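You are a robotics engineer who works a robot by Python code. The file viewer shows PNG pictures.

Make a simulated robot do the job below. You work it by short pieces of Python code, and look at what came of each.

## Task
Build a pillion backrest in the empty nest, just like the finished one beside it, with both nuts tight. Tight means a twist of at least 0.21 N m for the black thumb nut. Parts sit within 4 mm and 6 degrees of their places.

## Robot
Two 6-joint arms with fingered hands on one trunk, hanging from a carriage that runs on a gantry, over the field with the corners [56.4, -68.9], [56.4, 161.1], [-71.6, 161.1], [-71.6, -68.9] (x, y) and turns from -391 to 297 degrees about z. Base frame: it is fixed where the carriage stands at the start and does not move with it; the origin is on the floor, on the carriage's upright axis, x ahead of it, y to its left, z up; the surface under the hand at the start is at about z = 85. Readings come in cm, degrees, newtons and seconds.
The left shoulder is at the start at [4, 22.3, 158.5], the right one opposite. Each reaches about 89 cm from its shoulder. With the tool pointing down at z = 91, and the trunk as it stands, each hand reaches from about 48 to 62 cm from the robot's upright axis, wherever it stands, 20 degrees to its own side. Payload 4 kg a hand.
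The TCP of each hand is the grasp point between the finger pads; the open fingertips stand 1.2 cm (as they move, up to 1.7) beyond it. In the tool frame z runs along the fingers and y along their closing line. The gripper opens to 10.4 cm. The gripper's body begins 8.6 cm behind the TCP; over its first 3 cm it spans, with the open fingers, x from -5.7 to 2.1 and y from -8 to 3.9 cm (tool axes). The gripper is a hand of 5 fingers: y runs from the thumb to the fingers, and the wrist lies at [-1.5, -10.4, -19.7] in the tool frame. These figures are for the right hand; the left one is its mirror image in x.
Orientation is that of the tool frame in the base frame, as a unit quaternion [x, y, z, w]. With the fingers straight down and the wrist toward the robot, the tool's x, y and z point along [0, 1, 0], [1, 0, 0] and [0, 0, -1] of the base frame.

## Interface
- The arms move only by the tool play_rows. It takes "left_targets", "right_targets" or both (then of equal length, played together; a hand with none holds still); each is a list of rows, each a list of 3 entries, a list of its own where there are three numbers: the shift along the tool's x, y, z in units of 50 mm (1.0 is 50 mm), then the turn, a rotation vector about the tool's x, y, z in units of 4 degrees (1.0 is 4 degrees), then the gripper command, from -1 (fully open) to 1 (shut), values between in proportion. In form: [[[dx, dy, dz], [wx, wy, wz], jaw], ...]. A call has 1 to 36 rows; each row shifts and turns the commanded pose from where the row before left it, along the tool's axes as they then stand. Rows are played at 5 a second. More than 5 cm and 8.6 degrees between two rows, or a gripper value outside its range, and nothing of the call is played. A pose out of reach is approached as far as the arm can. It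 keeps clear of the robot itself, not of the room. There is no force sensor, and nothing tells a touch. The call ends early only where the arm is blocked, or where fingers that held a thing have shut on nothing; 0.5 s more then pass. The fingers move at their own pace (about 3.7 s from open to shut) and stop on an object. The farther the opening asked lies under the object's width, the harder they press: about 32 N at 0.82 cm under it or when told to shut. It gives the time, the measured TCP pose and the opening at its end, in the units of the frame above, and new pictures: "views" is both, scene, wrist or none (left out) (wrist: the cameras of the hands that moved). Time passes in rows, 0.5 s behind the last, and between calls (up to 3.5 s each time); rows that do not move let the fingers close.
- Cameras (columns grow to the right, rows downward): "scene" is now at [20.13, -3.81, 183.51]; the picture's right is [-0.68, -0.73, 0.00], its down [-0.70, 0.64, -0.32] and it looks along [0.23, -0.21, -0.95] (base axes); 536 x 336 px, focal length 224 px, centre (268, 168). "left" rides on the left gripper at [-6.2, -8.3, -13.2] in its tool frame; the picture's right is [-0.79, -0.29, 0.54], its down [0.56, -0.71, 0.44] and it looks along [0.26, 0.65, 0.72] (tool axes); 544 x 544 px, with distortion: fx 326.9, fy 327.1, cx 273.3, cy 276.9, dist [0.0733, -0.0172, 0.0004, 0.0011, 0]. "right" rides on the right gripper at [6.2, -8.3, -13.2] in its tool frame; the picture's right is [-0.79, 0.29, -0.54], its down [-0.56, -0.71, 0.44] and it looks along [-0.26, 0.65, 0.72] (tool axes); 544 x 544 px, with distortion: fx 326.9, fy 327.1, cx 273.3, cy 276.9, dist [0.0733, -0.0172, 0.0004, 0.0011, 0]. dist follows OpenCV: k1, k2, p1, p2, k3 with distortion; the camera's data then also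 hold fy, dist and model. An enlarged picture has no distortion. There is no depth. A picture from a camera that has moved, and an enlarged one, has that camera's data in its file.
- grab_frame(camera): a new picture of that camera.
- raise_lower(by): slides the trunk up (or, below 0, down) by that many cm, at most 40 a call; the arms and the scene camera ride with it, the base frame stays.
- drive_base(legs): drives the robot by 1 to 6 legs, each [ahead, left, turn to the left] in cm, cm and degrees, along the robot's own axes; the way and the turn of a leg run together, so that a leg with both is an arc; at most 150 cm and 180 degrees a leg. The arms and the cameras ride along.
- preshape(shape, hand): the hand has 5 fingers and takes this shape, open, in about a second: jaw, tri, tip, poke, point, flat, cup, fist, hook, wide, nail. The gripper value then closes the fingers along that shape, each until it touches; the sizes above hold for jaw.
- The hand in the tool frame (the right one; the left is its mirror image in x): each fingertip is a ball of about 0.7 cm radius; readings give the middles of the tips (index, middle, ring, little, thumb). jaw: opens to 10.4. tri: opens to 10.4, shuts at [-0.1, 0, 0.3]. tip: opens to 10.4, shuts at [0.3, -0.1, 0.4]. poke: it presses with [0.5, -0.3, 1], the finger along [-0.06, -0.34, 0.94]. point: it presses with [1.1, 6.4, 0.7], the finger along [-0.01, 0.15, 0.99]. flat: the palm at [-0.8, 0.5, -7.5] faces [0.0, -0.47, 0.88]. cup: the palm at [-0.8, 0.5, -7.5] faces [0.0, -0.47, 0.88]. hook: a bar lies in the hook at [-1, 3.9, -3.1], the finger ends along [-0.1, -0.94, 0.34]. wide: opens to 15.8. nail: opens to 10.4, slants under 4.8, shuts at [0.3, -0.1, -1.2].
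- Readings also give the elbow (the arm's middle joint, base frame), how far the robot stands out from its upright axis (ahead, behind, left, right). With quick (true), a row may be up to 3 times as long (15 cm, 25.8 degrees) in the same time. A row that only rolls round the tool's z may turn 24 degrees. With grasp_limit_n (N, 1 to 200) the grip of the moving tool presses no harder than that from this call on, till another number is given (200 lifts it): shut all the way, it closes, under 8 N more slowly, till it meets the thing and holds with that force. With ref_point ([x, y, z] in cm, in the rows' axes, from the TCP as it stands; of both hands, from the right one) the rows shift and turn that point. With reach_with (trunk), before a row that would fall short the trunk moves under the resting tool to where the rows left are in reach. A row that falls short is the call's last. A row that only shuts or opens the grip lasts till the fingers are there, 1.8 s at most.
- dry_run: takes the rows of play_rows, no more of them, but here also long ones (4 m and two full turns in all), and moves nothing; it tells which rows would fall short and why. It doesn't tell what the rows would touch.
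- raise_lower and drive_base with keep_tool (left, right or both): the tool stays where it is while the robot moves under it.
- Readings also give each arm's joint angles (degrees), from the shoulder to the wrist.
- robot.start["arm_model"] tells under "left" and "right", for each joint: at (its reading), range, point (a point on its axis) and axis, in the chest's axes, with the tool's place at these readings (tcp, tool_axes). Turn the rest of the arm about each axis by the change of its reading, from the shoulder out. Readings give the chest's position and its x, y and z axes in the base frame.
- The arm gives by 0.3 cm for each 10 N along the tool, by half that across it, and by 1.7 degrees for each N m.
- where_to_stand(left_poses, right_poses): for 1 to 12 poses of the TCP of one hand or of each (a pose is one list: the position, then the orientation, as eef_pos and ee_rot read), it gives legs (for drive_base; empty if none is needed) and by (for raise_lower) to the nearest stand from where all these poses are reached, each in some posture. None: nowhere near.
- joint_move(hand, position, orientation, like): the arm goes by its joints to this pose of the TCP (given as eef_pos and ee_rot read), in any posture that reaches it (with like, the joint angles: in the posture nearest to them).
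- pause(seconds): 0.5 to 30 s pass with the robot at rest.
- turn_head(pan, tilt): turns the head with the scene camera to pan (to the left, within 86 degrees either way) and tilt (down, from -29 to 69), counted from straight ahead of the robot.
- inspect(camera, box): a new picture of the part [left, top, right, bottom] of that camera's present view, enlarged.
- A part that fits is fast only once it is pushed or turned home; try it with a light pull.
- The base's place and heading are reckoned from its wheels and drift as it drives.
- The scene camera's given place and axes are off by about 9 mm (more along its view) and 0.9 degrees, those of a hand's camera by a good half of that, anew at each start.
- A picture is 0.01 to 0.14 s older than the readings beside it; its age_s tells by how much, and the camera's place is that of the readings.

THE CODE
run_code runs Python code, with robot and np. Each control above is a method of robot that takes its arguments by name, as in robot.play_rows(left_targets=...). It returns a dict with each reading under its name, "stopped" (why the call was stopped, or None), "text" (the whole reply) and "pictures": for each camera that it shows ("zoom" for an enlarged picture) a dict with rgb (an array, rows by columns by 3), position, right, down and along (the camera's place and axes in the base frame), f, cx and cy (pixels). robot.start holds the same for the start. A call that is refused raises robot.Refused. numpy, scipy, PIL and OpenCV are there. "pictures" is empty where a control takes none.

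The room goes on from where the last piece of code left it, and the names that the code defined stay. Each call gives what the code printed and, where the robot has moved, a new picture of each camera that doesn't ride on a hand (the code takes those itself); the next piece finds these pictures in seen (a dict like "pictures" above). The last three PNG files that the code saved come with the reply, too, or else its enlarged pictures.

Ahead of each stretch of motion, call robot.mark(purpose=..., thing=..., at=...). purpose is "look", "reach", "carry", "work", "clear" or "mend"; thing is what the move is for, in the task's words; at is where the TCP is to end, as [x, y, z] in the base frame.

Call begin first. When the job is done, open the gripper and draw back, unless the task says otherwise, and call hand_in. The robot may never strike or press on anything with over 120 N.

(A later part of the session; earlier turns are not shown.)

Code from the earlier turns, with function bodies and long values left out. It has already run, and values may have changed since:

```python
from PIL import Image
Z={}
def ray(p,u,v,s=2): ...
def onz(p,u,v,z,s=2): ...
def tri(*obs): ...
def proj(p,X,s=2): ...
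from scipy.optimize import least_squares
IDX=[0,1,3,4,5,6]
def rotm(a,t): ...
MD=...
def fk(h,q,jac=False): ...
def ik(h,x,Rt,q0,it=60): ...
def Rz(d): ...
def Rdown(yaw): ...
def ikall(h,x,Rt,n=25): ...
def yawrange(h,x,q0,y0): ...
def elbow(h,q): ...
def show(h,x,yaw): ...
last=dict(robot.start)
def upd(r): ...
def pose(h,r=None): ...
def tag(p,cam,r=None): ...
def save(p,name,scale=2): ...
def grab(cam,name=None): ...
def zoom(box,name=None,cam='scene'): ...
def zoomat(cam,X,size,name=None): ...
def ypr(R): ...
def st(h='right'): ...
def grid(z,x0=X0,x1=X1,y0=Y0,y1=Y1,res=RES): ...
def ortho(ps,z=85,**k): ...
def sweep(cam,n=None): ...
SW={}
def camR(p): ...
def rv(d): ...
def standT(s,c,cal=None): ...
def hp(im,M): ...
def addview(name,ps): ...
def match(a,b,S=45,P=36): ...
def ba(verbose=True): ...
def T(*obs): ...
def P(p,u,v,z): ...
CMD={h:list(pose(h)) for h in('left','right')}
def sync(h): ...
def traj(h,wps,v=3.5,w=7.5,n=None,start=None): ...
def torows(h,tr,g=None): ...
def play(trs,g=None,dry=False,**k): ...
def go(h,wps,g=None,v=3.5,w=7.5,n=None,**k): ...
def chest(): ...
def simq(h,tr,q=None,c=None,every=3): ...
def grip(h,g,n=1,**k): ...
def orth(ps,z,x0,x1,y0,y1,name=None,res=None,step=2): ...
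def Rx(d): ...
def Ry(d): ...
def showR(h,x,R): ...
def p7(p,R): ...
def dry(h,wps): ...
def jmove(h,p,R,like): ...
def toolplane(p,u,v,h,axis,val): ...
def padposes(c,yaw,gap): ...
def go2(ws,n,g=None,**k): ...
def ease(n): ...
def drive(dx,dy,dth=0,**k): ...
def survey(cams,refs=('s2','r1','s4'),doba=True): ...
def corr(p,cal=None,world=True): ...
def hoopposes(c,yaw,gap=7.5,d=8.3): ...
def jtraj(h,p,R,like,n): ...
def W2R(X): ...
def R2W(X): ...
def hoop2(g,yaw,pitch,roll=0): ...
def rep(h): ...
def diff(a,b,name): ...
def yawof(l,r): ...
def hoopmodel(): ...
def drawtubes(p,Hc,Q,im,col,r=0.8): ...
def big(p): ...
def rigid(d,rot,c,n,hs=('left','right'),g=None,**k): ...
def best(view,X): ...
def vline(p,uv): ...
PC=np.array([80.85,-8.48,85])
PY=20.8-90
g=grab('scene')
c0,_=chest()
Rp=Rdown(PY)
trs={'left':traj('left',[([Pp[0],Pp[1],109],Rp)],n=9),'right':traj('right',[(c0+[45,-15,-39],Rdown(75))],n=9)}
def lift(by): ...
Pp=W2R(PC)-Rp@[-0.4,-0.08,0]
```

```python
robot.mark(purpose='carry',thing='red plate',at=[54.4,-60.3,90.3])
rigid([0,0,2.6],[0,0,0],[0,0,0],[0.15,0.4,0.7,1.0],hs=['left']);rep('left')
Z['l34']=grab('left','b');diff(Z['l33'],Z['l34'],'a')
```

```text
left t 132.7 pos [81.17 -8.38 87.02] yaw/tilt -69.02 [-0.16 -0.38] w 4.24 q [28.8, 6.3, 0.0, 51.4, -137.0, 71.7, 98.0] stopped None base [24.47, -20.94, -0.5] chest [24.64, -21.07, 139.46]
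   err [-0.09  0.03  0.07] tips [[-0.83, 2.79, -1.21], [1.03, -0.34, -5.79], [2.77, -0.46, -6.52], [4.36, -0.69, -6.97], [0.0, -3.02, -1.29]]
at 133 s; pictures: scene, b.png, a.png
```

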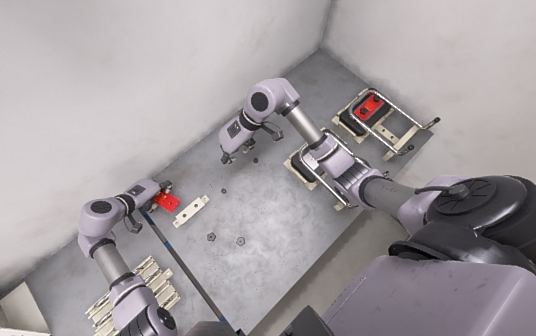

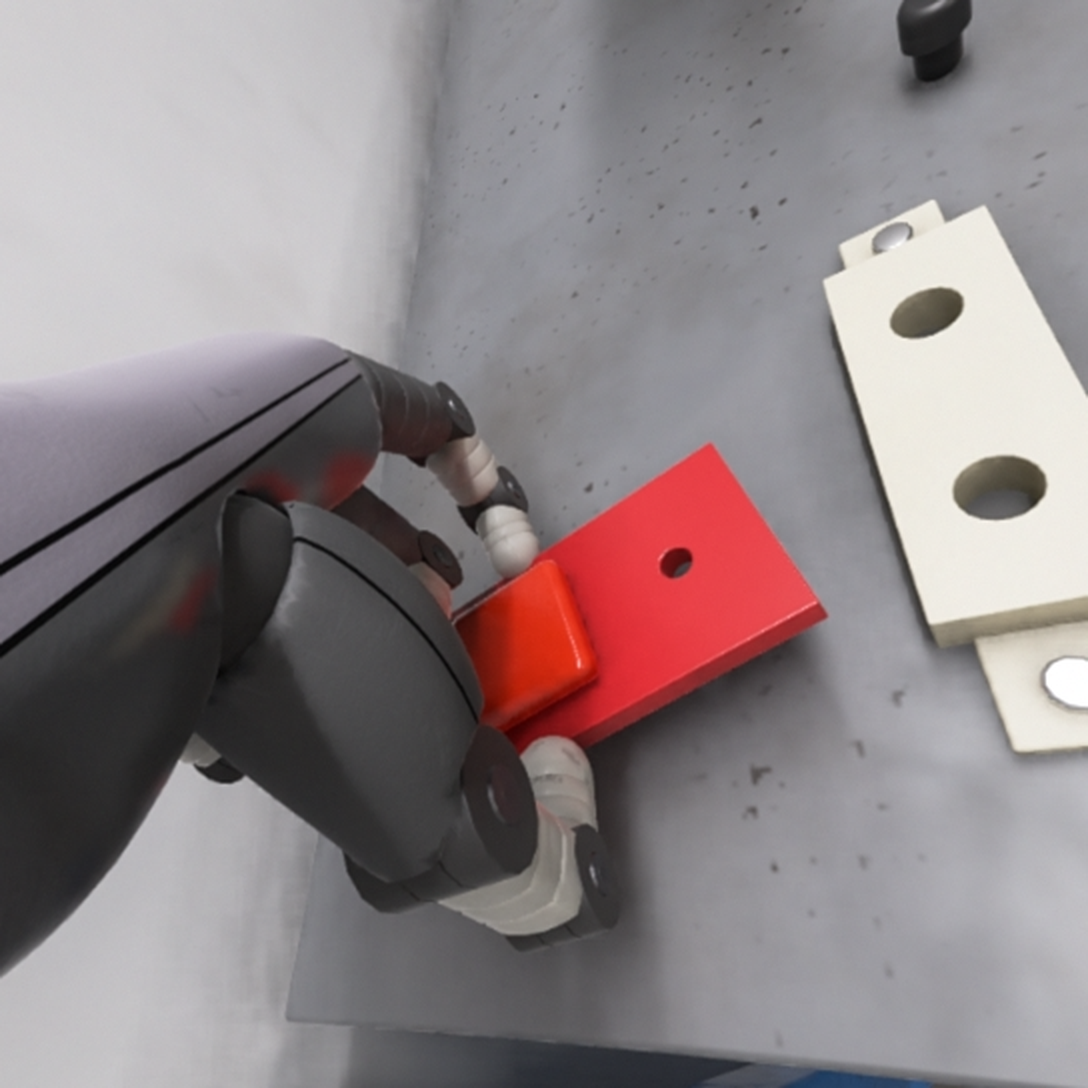

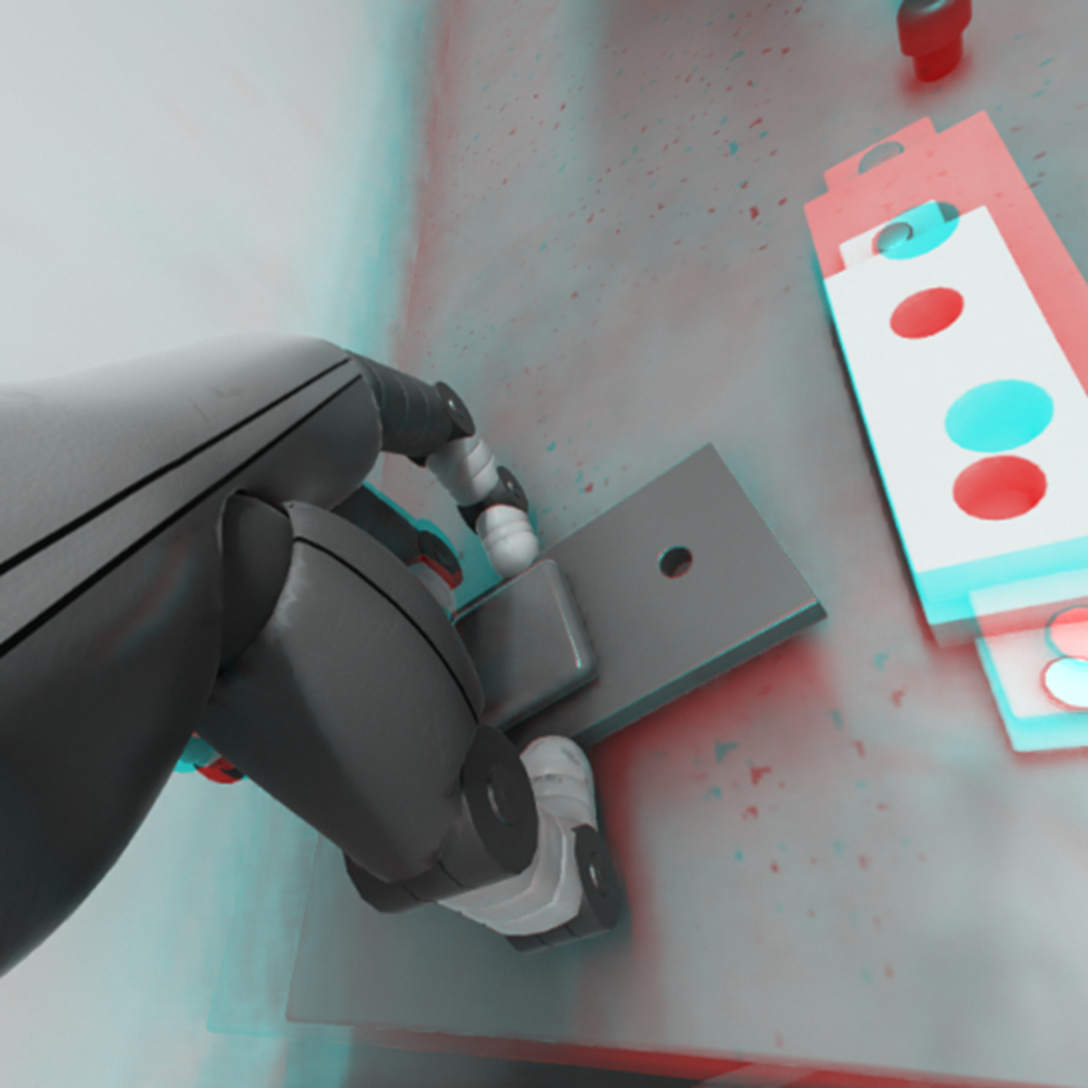

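```python
def okq(h,q): 
    rg=MD[h]['rg'];return (q[IDX]>rg[IDX,0]+3).all() and (q[IDX]<rg[IDX,1]-3).all() and q[1]>-8 and q[3]>15
def yr(h,x,y0):
    q0,e=ik(h,np.array(x,float),Rdown(y0),[10,10,0,60,-135,75,80])
    if e or not okq(h,q0): return None
    out=[]
    for sg in(-1,1):
        q=q0;y=y0
        while True:
            q2,e=ik(h,np.array(x,float),Rdown(y+sg*4),q,25)
            if e or not okq(h,q2) or np.abs(q2-q).max()>14: break
            q=q2;y+=sg*4
        out.append(y)
    return out
for dz in(-66,-61,-56):
    print('dz',dz)
    for dx in(30,36,42,48):
        print('  dx',dx,' '.join(f'{dy}:{str(yr("left",[dx,dy,dz],-70)):13s}' for dy in(8,12,16,20,25,30)))
```

```text
dz -66
  dx 30 8:[-142, -22]   12:[-146, -18]   16:[-150, -14]   20:[-154, -10]   25:[-162, -6]    30:[-166, -6]   
  dx 36 8:[-142, -26]   12:[-146, -18]   16:[-150, -14]   20:[-154, -10]   25:[-158, -6]    30:[-158, -2]   
  dx 42 8:[-126, -26]   12:[-130, -18]   16:[-130, -14]   20:[-130, -10]   25:[-118, -6]    30:[-106, -2]   
  dx 48 8:[-90, -26]    12:[-90, -18]    16:[-90, -14]    20:[-86, -10]    25:[-78, -2]     30:[-70, 2]     
dz -61
  dx 30 8:[-142, -26]   12:[-146, -22]   16:[-150, -18]   20:[-150, -14]   25:[-154, -14]   30:[-158, -10]  
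  dx 36 8:[-142, -30]   12:[-146, -22]   16:[-150, -18]   20:[-154, -10]   25:[-158, -10]   30:[-162, -10]  
  dx 42 8:[-142, -30]   12:[-146, -22]   16:[-150, -18]   20:[-150, -10]   25:[-154, -10]   30:[-154, -6]   
  dx 48 8:[-118, -30]   12:[-118, -22]   16:[-118, -18]   20:[-118, -10]   25:[-110, -6]    30:[-98, -2]    
dz -56
  dx 30 8:[-134, -30]   12:[-134, -26]   16:[-134, -18]   20:[-134, -18]   25:[-138, -18]   30:[-138, -18]  
  dx 36 8:[-138, -34]   12:[-138, -26]   16:[-134, -18]   20:[-134, -14]   25:[-138, -14]   30:[-138, -14]  
  dx 42 8:[-142, -34]   12:[-146, -26]   16:[-146, -18]   20:[-146, -14]   25:[-146, -14]   30:[-146, -10]  
  dx 48 8:[-142, -34]   12:[-146, -26]   16:[-146, -18]   20:[-150, -14]   25:[-150, -10]   30:[-134, -6]
at 133 s; pictures: none, as the robot has not moved
```

```python
def heading(): A=chest()[1];return np.degrees(np.arctan2(A[1,0],A[0,0]))
def driveto(x,y,hd):
    c0,_=chest();h0=heading();th=np.radians(hd-h0);d=(Rz(-h0)@np.array([x-c0[0],y-c0[1],0]))[:2]
    if abs(th)>1e-3: d=np.linalg.solve(np.array([[np.sin(th),np.cos(th)-1],[1-np.cos(th),np.sin(th)]])/th,d)
    return drive(d[0],d[1],np.degrees(th))
def rel(x,yaw):
    c0,_=chest();h=heading();return (c0+Rz(h)@np.array(x,float),Rdown(yaw+h))
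lift(15.5)
for h in CMD: sync(h)
trs={'left':traj('left',[rel([38.3,20,-59],-108)],n=12),'right':traj('right',[rel([44,-12,-47],85)],n=12)}
r=play(trs,dry=True)
if r['text'].startswith('every row'):
    play(trs);rep('left')
    if not last['stopped']:
        driveto(23.6,-29.95,-72);rep('left');rep('right')
        Z['l35']=grab('left','a');Z['r35']=grab('right','b')
```

```text
every row is in reach
left fingertips at the last pose, as now bent (base frame): [[61.6, -3.9, 97.4], [64.3, -1.6, 102.0], [66.0, -1.9, 102.7], [67.6, -2.2, 103.2], [64.2, 1.4, 97.5]]
right fingertips at the last pose, as now bent (base frame): [[68.1, -31.5, 109.2], [69.7, -34.1, 112.8], [71.3, -34.5, 113.7], [72.8, -34.9, 114.3], [68.5, -35.7, 109.4]]
left t 137.9 pos [63.39 -1.46 96.29] yaw/tilt -108.64 [0.26 0.19] w 4.24 q [9.8, 14.1, 0.0, 66.3, -132.5, 93.3, 63.3] stopped None base [24.48, -20.94, -0.5] chest [24.82, -21.11, 155.02]
   err [ 0.09 -0.01  0.27] tips [[-0.83, 2.79, -1.21], [1.08, -0.12, -5.77], [2.77, -0.46, -6.52], [4.36, -0.69, -6.97], [-0.08, -3.0, -1.3]]
left t 141.4 pos [ 54.52 -59.99  96.33] yaw/tilt -179.68 [0.16 0.  ] w 4.23 q [9.8, 14.2, 0.0, 66.3, -132.2, 93.2, 63.1] stopped None base [23.67, -29.89, -71.8] chest [23.44, -29.8, 154.99]
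   err [-0.   -0.18  0.34] tips [[-0.83, 2.79, -1.21], [1.08, -0.12, -5.77], [2.77, -0.46, -6.52], [4.36, -0.69, -6.97], [-0.08, -3.0, -1.3]]
right t 141.4 pos [ 26.11 -75.61 108.16] yaw/tilt 13.16 [-0.04  0.32] w 2.65 q [12.5, 7.7, 0.0, 86.4, -135.7, 94.4, 99.4] stopped None base [23.67, -29.89, -71.8] chest [23.44, -29.8, 154.99]
   err [ 0.14 -0.27  0.17] tips [[0.79, 1.99, -1.05], [-1.01, -0.51, -4.73], [-2.64, -0.72, -5.6], [-4.21, -0.92, -6.16], [0.0, -2.13, -1.31]]
at 141 s; pictures: scene, a.png, b.png
```

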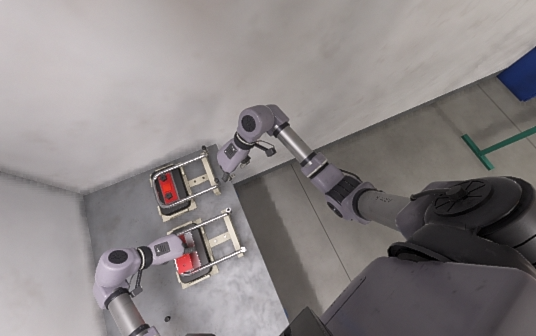

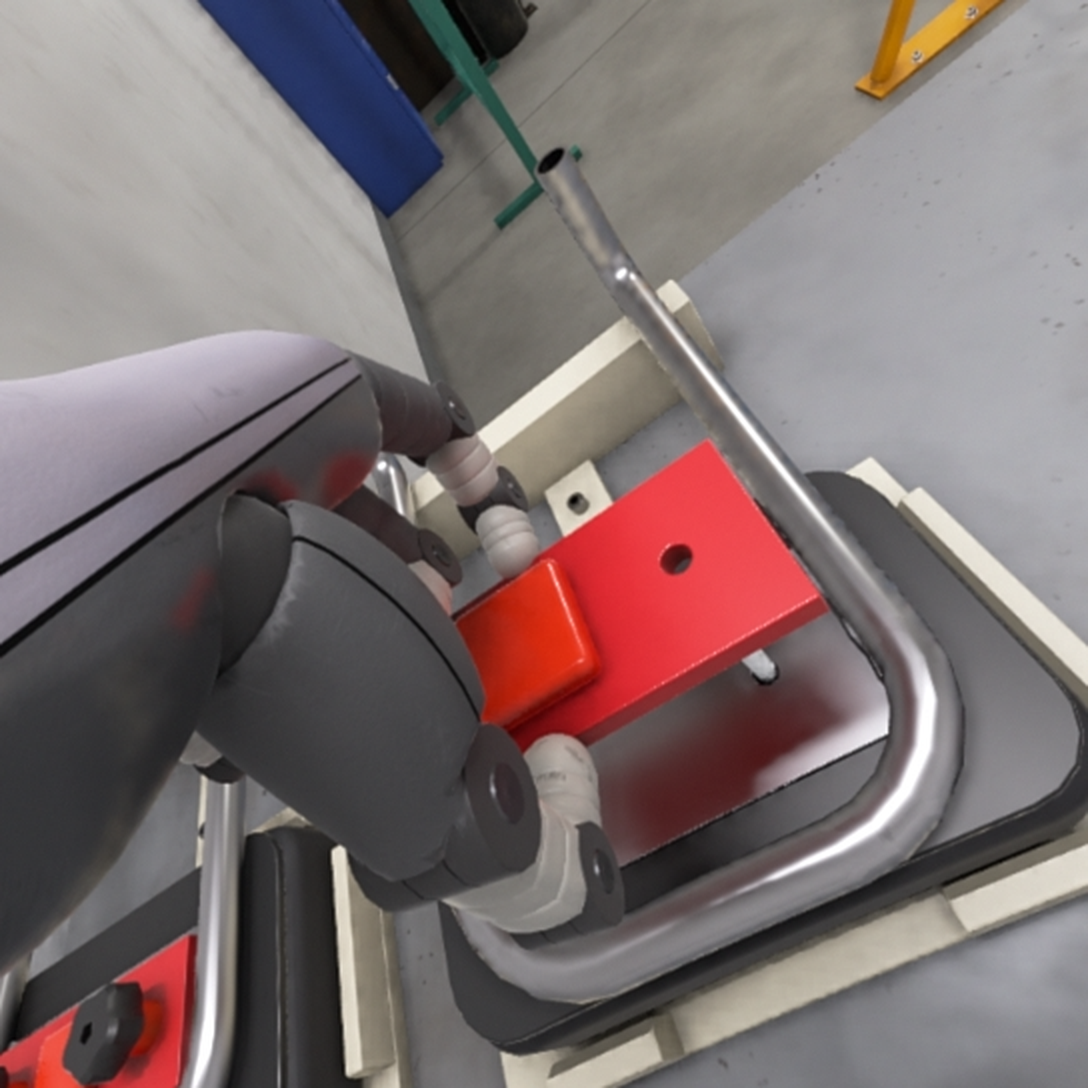

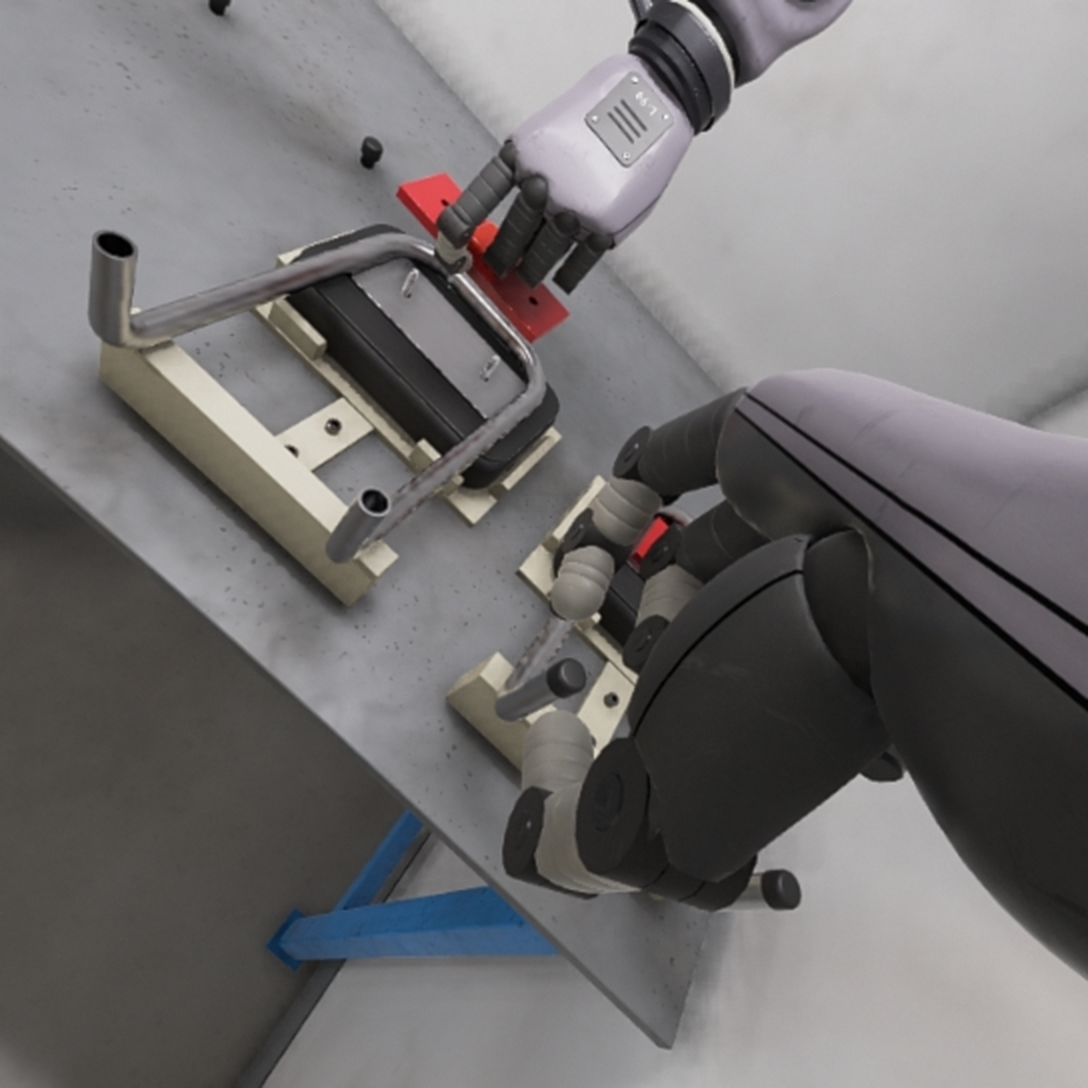

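```python
survey(['scene','left','right'],refs=('s2','s14','s15','l15'))
Z['r35z']=zoomat('right',[54.4,-60,94.5],120,'a');Z['s35z']=zoomat('scene',[54,-58.5,95],56,'b');Z['l35z']=zoomat('left',[54.4,-56,96],150,'c')
```

```text
s17 [342, 379, 501, 255]
l17 [36, 23, 29, 0, 22]
r17 [309, 294, 296, 178, 153, 14]
rms 0.01 zt 84.99 0.03
scene [ 0.74  0.67  0.01  0.74 -0.48  0.02] sd [0.03 0.03 0.09 0.03 0.03 0.04]
left [-0.15  0.34  0.   -0.44  0.5   0.12] sd [0.03 0.02 0.04 0.03 0.03 0.03]
right [-0.27 -0.08 -0.77 -0.03  0.37 -0.06] sd [0.03 0.02 0.04 0.03 0.03 0.03]
stand 6 [ 0.04  0.07 -0.08] [0.06 0.06 0.07]
stand 7 [-0.01  0.07 -0.06] [0.06 0.06 0.07]
stand 8 [-0.1   0.04  0.06] [0.06 0.06 0.06]
view l16 [ 0.03 -0.02  0.02  0.03  0.02  0.01]
view s17 [ 0.03 -0.06  0.03  0.01  0.04  0.08]
view l17 [ 0.01 -0.05  0.01  0.01  0.05 -0.08]
view r17 [ 0.02 -0.05  0.07 -0.02  0.11  0.01]
at 141 s; pictures: a.png, b.png, c.png
```

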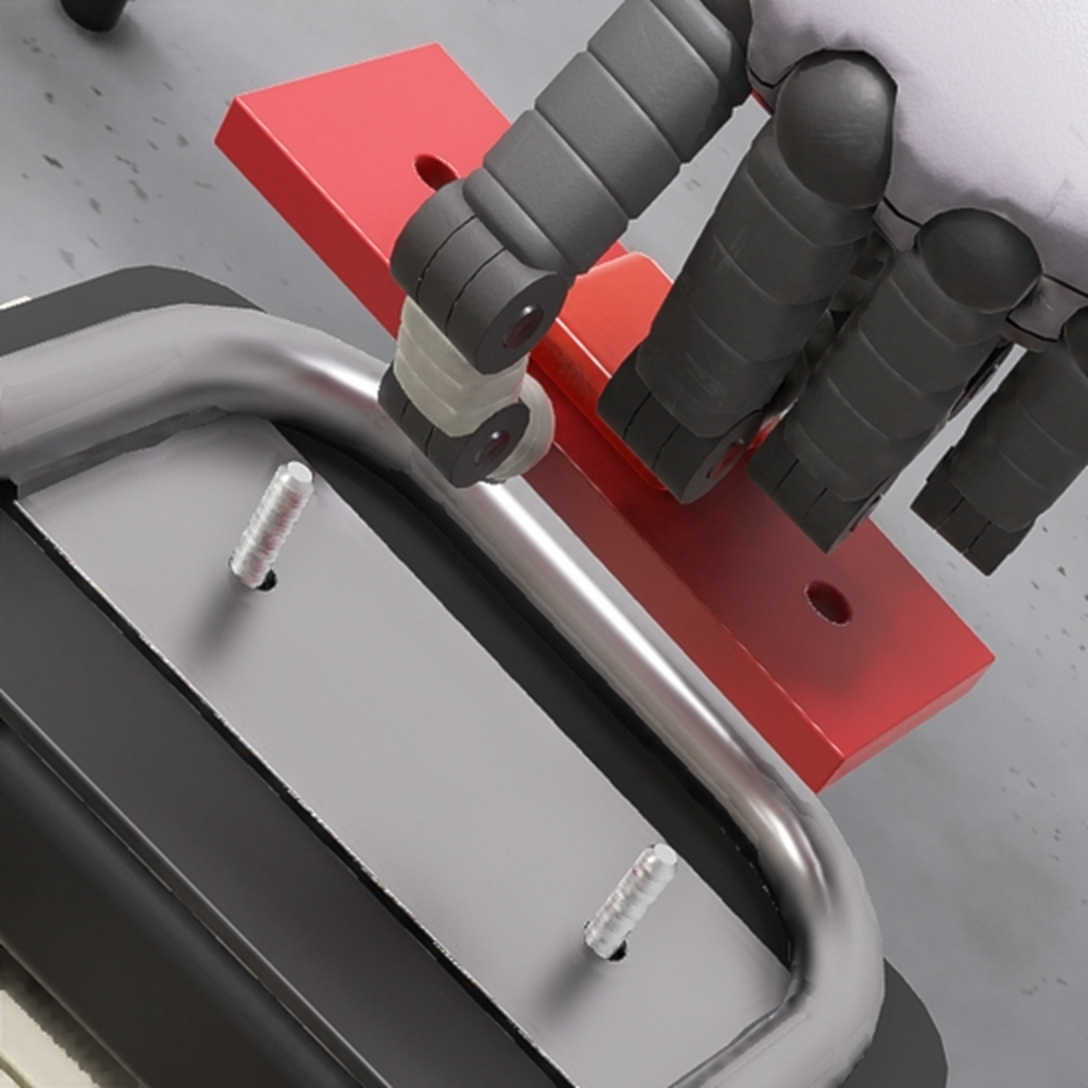

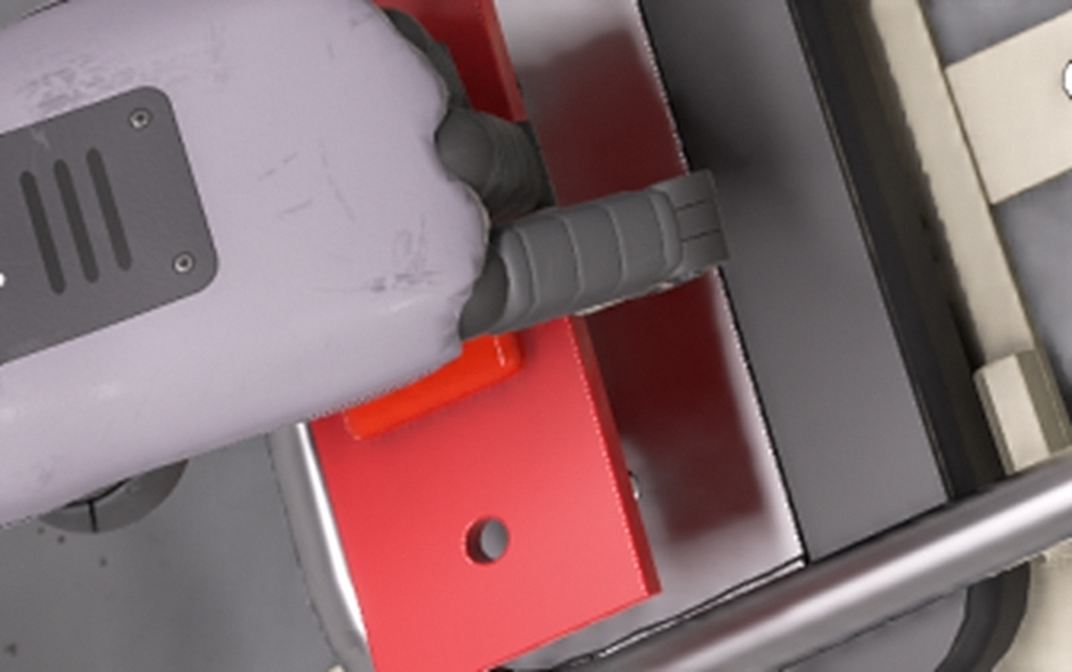

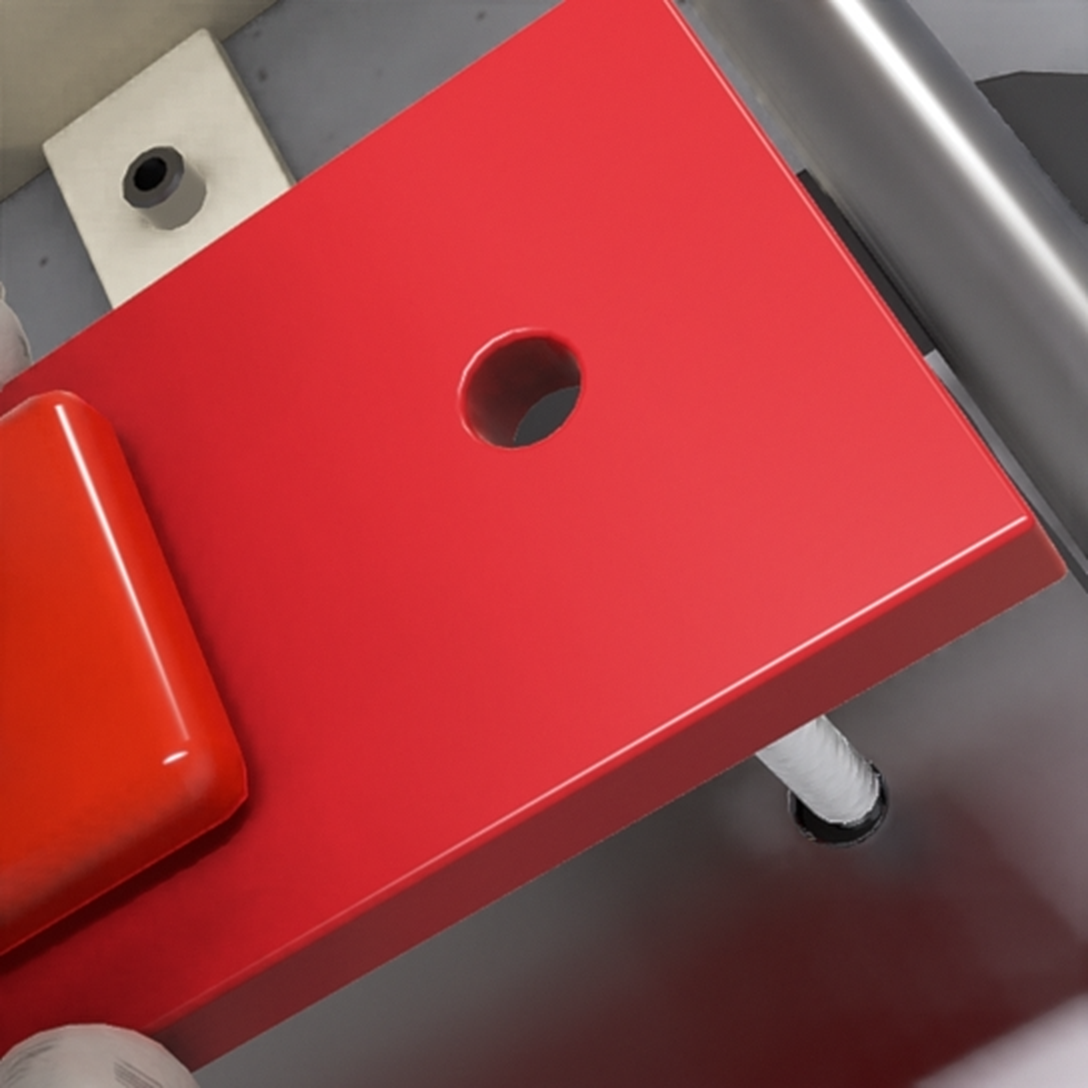

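```python
def fitpose(obs,x0,wfree=None):
    cs={id(o[0]):corr(o[0]) for o in obs}
    def res(x):
        R=rv(x[3:6]);out=[]
        for p,uv,m in obs:
            m=np.array(m,float)*([x[6],1,1] if len(x)>6 else 1);X=x[:3]+R@m;o,d=ray(cs[id(p)],*uv);out.append(np.cross(d,X-o))
        return np.concatenate(out)
    s=least_squares(res,x0);print('rms',np.sqrt(np.mean(s.fun**2)).round(3));return s.x
r_,s_,l_=Z['r35z'],Z['s35z'],Z['l35z'];w=2.35
obs=[(r_,(235,98),(-w,6,0)),(r_,(438,43),(w,6,0)),(r_,(843,758),(-w,-6,0)),(r_,(995,657),(w,-6,0)),(r_,(829,603),(0,-4,0)),(r_,(436,173),(0,4,0)),(r_,(214,141),(-w,6,-.8)),(r_,(818,793),(-w,-6,-.8)),
(s_,(486,540),(0,4,0)),(s_,(646,593),(-w,6,0)),(l_,(521,388),(0,4,0)),(l_,(1030,516),(w,6,0)),(l_,(1066,573),(w,6,-.8)),(Z['l35'],(709,440),(-w,6,0))]
x=fitpose(obs,[54.5,-59.6,97.5,0,0,0,1.]);print(x)
SL=T((Z['l12z'],280,185),(Z['r12z'],329,854),(Z['s12z'],394,472))[0];SR=T((Z['l12z'],795,818),(Z['r12z'],806,277),(Z['s12z'],668,233))[0]
print(SL,SR,proj(corr(r_),[SL,SR]),P(r_,298,470,SL[2]),P(r_,664,853,SR[2]),P(l_,843,795,90.2))
print(T((r_,436,173),(s_,486,540),(l_,521,388)))
```

```text
rms 0.022
[ 54.55 -59.61  97.5    0.27   0.04  -1.19   1.  ]
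[ 54.46 -55.95  92.19] [ 54.44 -63.93  92.19] [[296.67 474.62]
 [663.76 856.42]] [ 54.56 -55.89  92.19] [ 54.5  -63.89  92.19] [ 54.72 -55.89  90.2 ]
(array([ 54.62, -55.58,  97.53]), np.float64(0.02))
at 141 s; pictures: none, as the robot has not moved
```

```python
rigid([-0.05,-0.3,-4.0],[-0.27,0,0.95],W2R(x[:3]),6,hs=['left']);rep('left')
Z['r36z']=zoomat('right',[54.4,-60,94.5],120,'a');Z['s36z']=zoomat('scene',[54,-58.5,95],56,'b');Z['l36z']=zoomat('left',[54.4,-56,92.5],150,'c')
Z['r36z']['view']='r17';Z['s36z']['view']='s17'
for k in('r35z','r36z','s35z','s36z'): print(Z[k]['position'],Z[k]['along'].round(4).tolist(),Z[k]['cx'],Z[k]['cy'])
```

```text
left t 143.1 pos [ 54.52 -60.33  92.24] yaw/tilt -178.7 [-0.32 -0.17] w 4.23 q [11.8, 12.8, 0.0, 56.0, -133.3, 86.6, 57.8] stopped None base [23.67, -29.9, -71.8] chest [23.42, -29.8, 154.99]
   err [ 0.04 -0.21  0.25] tips [[-0.83, 2.79, -1.21], [1.08, -0.12, -5.77], [2.77, -0.46, -6.52], [4.36, -0.69, -6.97], [-0.08, -3.0, -1.3]]
[ 16.5  -71.49 121.38] [0.6838, -0.1036, -0.7222] 445.2 872.1
[ 16.47 -71.49 121.39] [0.6834, -0.1037, -0.7226] 440.5 872.1
[ 26.26 -50.16 180.01] [-0.13, -0.2884, -0.9486] 1043.3 -659.9
[ 26.24 -50.17 180.01] [-0.1303, -0.2884, -0.9486] 1043.3 -659.9
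at 143 s; pictures: scene, a.png, b.png, c.png
```

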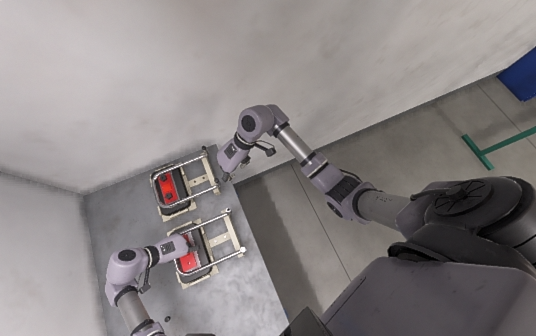

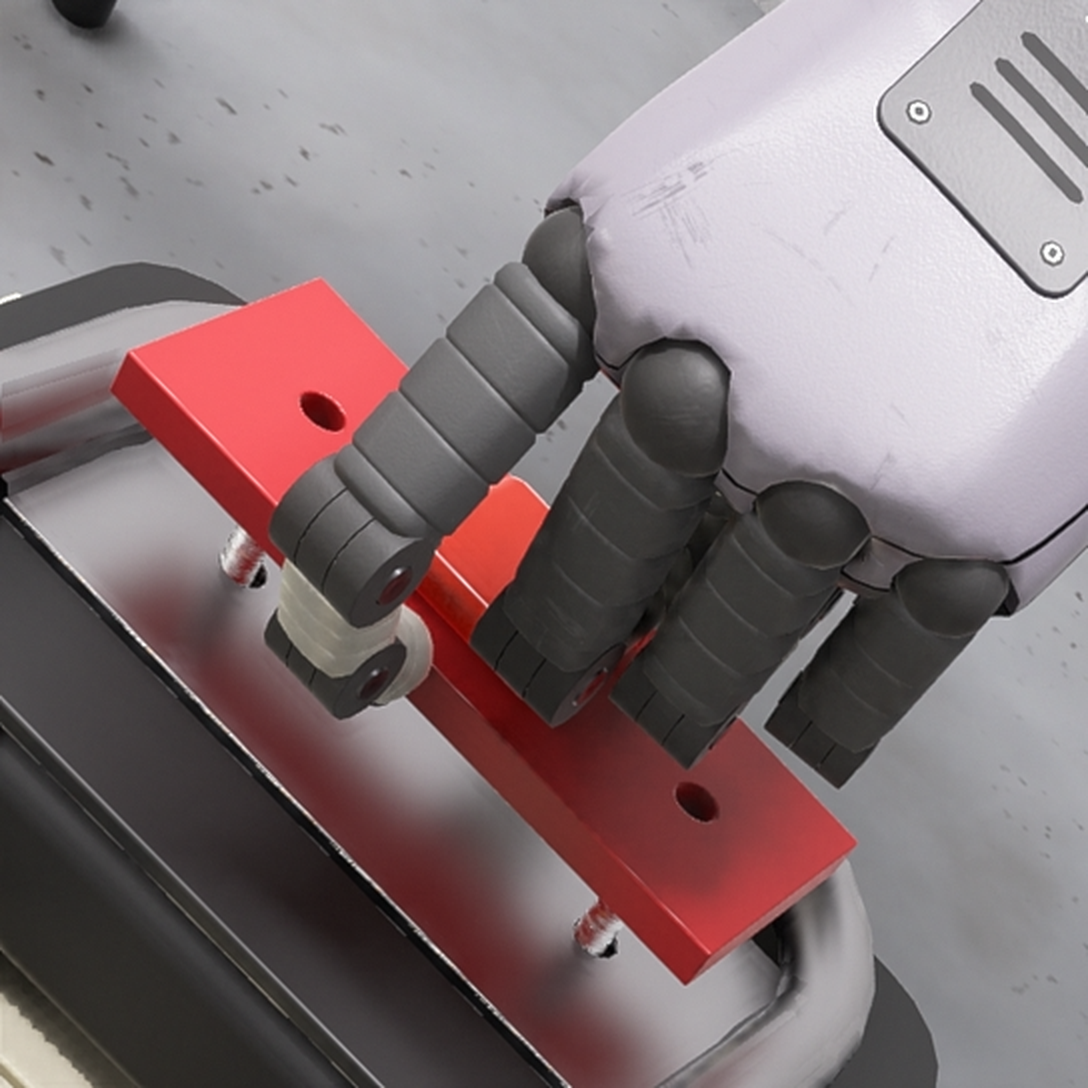

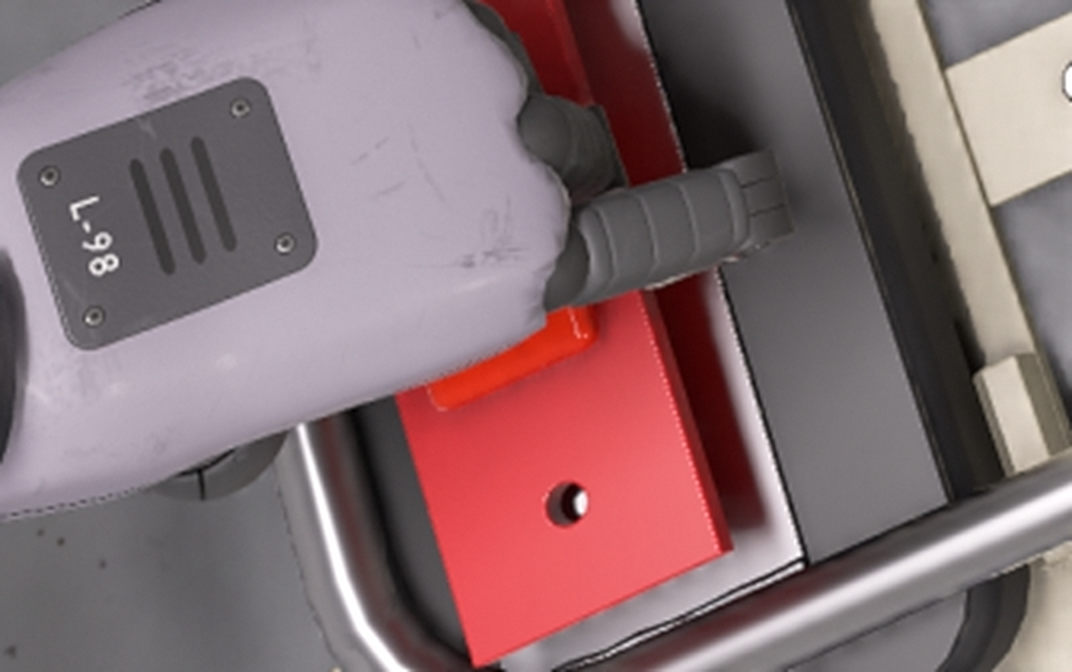

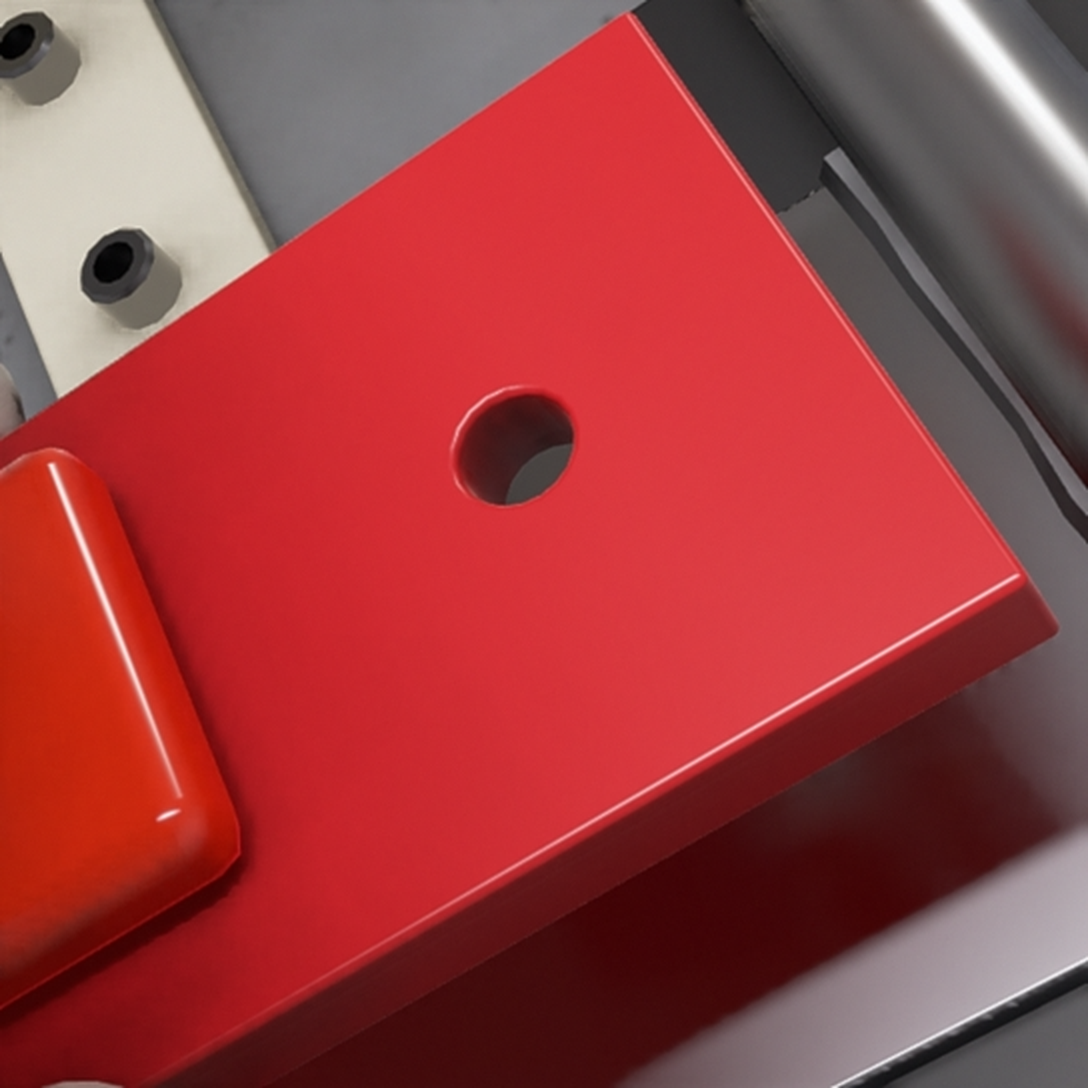

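```python
r_,s_,l_=Z['r36z'],Z['s36z'],Z['l36z']
obs=[(r_,(130,352),(-w,6,0)),(r_,(322,277),(w,6,0)),(r_,(712,953),(-w,-6,0)),(r_,(857,844),(w,-6,0)),(r_,(697,801),(0,-4,0)),(r_,(322,411),(0,4,0)),(r_,(110,391),(-w,6,-.8)),(r_,(688,985),(-w,-6,-.8)),
(s_,(566,505),(0,4,0)),(s_,(720,551),(-w,6,0)),(s_,(474,666),(w,6,0)),(l_,(513,446),(0,4,0)),(l_,(1022,574),(w,6,0)),(l_,(1058,631),(w,6,-.8)),(l_,(630,11),(-w,6,0))]
x=fitpose(obs,[54.5,-59.6,93.5,0,0,0,1.]);print(x)
a,b=P(r_,288,468,92.19),P(r_,654,851,92.19);print(a,b,P(r_,322,411,x[2]),P(r_,697,801,x[2]),P(s_,566,505,x[2]),P(s_,585,500,92.19))
```

```text
rms 0.029
[ 54.52 -59.94  93.39  -0.41   0.44  -0.36   1.01]
[ 54.53 -55.87  92.19] [ 54.46 -63.87  92.19] [ 54.54 -55.9   93.39] [ 54.54 -63.92  93.39] [ 54.48 -55.89  93.39] [ 54.52 -55.92  92.19]
at 143 s; pictures: none, as the robot has not moved
```

```python
rigid([-0.01,0.02,-1.75],[0.3,0,0],W2R(x[:3]),[0.15,0.3,0.48,0.68,0.87,1.0],hs=['left']);rep('left')
Z['r37z']=zoomat('right',[54.4,-60,93],120,'a');Z['l37']=grab('left','b')
```

```text
left t 144.9 pos [ 54.47 -60.42  90.46] yaw/tilt -178.7 [ 0.17 -0.32] w 4.23 q [13.4, 12.2, 0.0, 50.7, -134.1, 84.1, 55.4] stopped None base [23.67, -29.9, -71.8] chest [23.42, -29.8, 154.99]
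   err [ 0.   -0.33  0.22] tips [[-0.83, 2.79, -1.21], [1.08, -0.12, -5.77], [2.77, -0.46, -6.52], [4.36, -0.69, -6.97], [-0.08, -3.0, -1.3]]
at 145 s; pictures: scene, a.png, b.png
```

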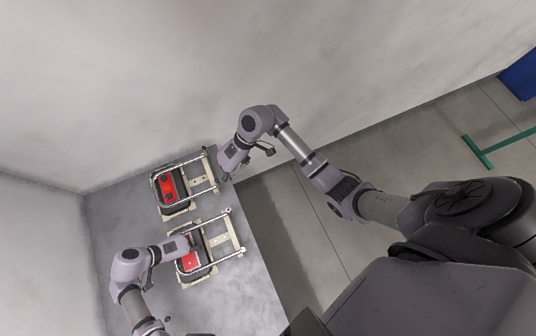

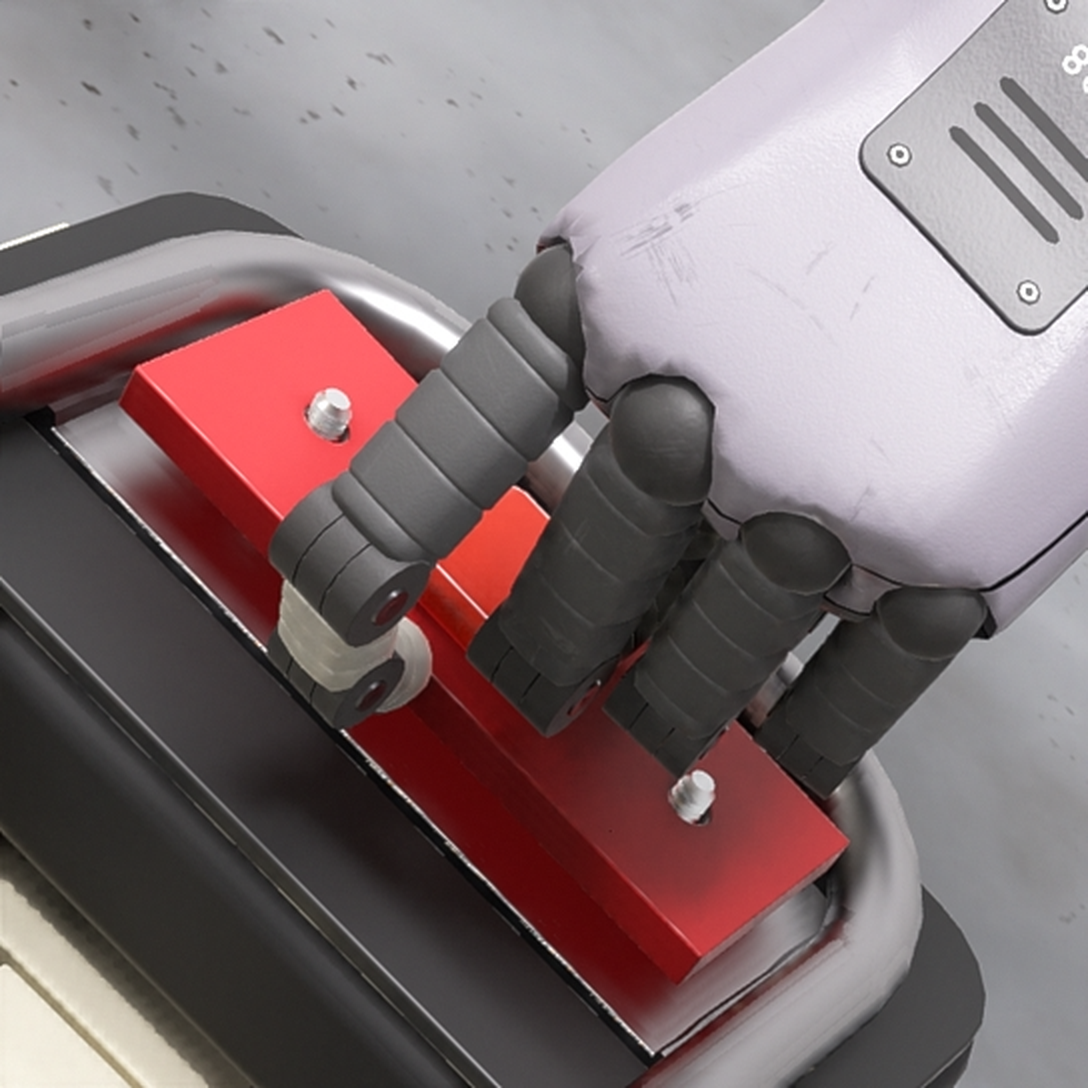

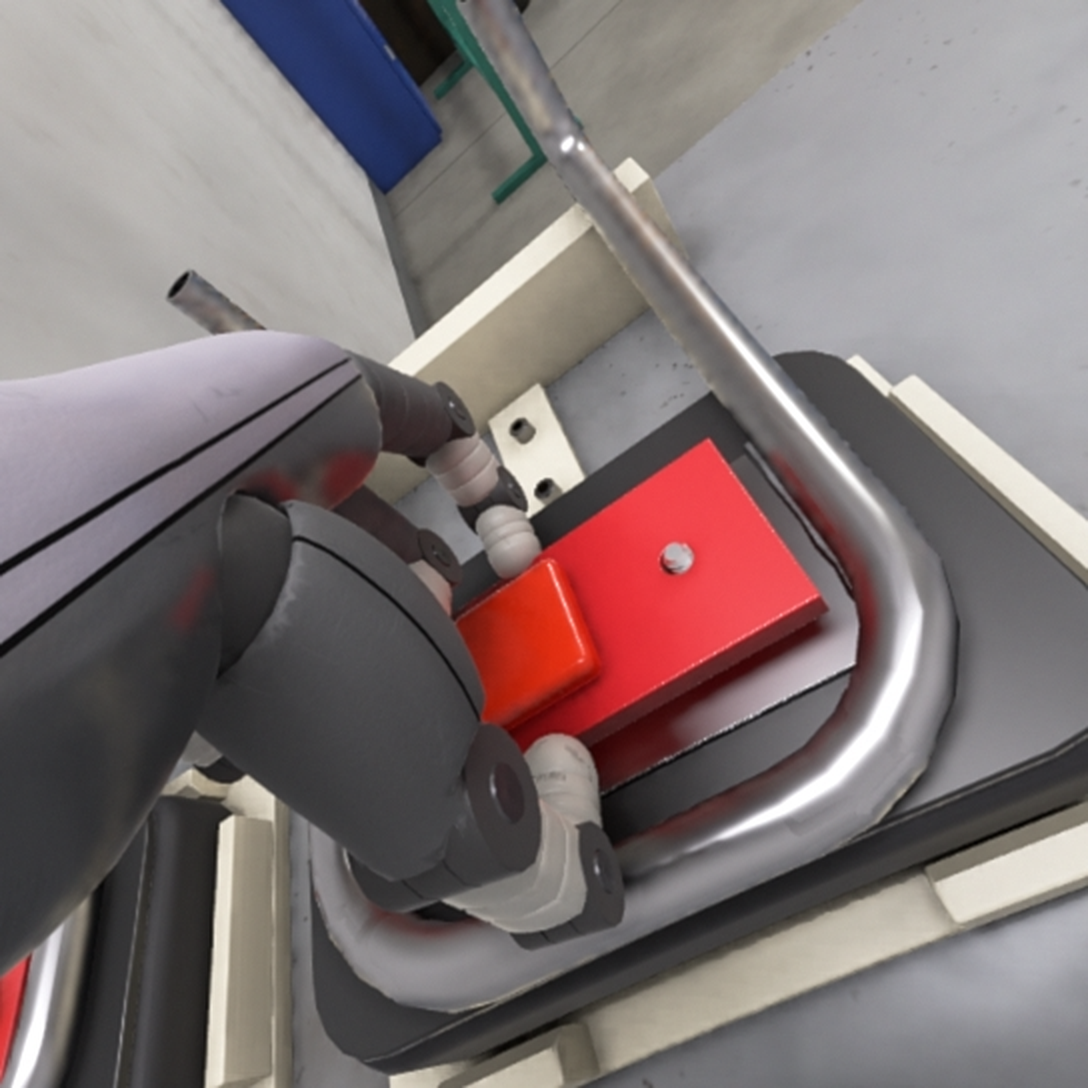

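```python
robot.mark(purpose='clear',thing='red plate',at=[54.5,-60,98])
p,R=CMD['left']
play({'left':[(p+[0,0,z],R) for z in(0,0.25,0.5,1.3,3,5.2,7,7.8)]},[-0.02]*8);rep('left')
Z['r38z']=zoomat('right',[54.4,-60,92],120,'a')
n1=T((Z['c'],722,536),(Z['r6'],206,258),(Z['r7'],48,121),(Z['ra1'],585,927),(Z['rc'],88,188));n2=T((Z['r6'],440,307),(Z['r7'],446,213),(Z['l7'],1071,819),(Z['rc'],88,809),(Z['r17'],591,424));print(n1,n2)
N1,N2=n1[0],n2[0]
a=[orth(p_,N[2],N[0]-2.5,N[0]+2.5,N[1]-2.5,N[1]+2.5,res=0.0125,step=1)[:400,:400] for N,ps in((N1,(Z['r6'],Z['ra1'],SW['l4'])),(N2,(Z['r7'],SW['r13'],SW['r6']))) for p_ in ps]
Image.fromarray(np.vstack([np.hstack(a[:3]),np.hstack(a[3:])])).save('b.png')
```

```text
left t 148.0 pos [ 54.65 -60.38  98.37] yaw/tilt -178.7 [ 0.17 -0.32] w 5.28 q [9.4, 14.8, 0.0, 70.7, -131.4, 95.4, 66.9] stopped None base [23.67, -29.9, -71.8] chest [23.43, -29.81, 154.99]
   err [ 0.18 -0.29  0.33] tips [[-0.92, 3.24, -0.76], [0.97, -0.38, -4.8], [2.62, -0.77, -5.52], [4.28, -0.91, -6.18], [-0.13, -3.46, -0.99]]
(array([ 59.17, -12.91,  87.19]), np.float64(0.02)) (array([ 51.45, -19.09,  87.13]), np.float64(0.19))
at 148 s; pictures: scene, a.png, b.png
```

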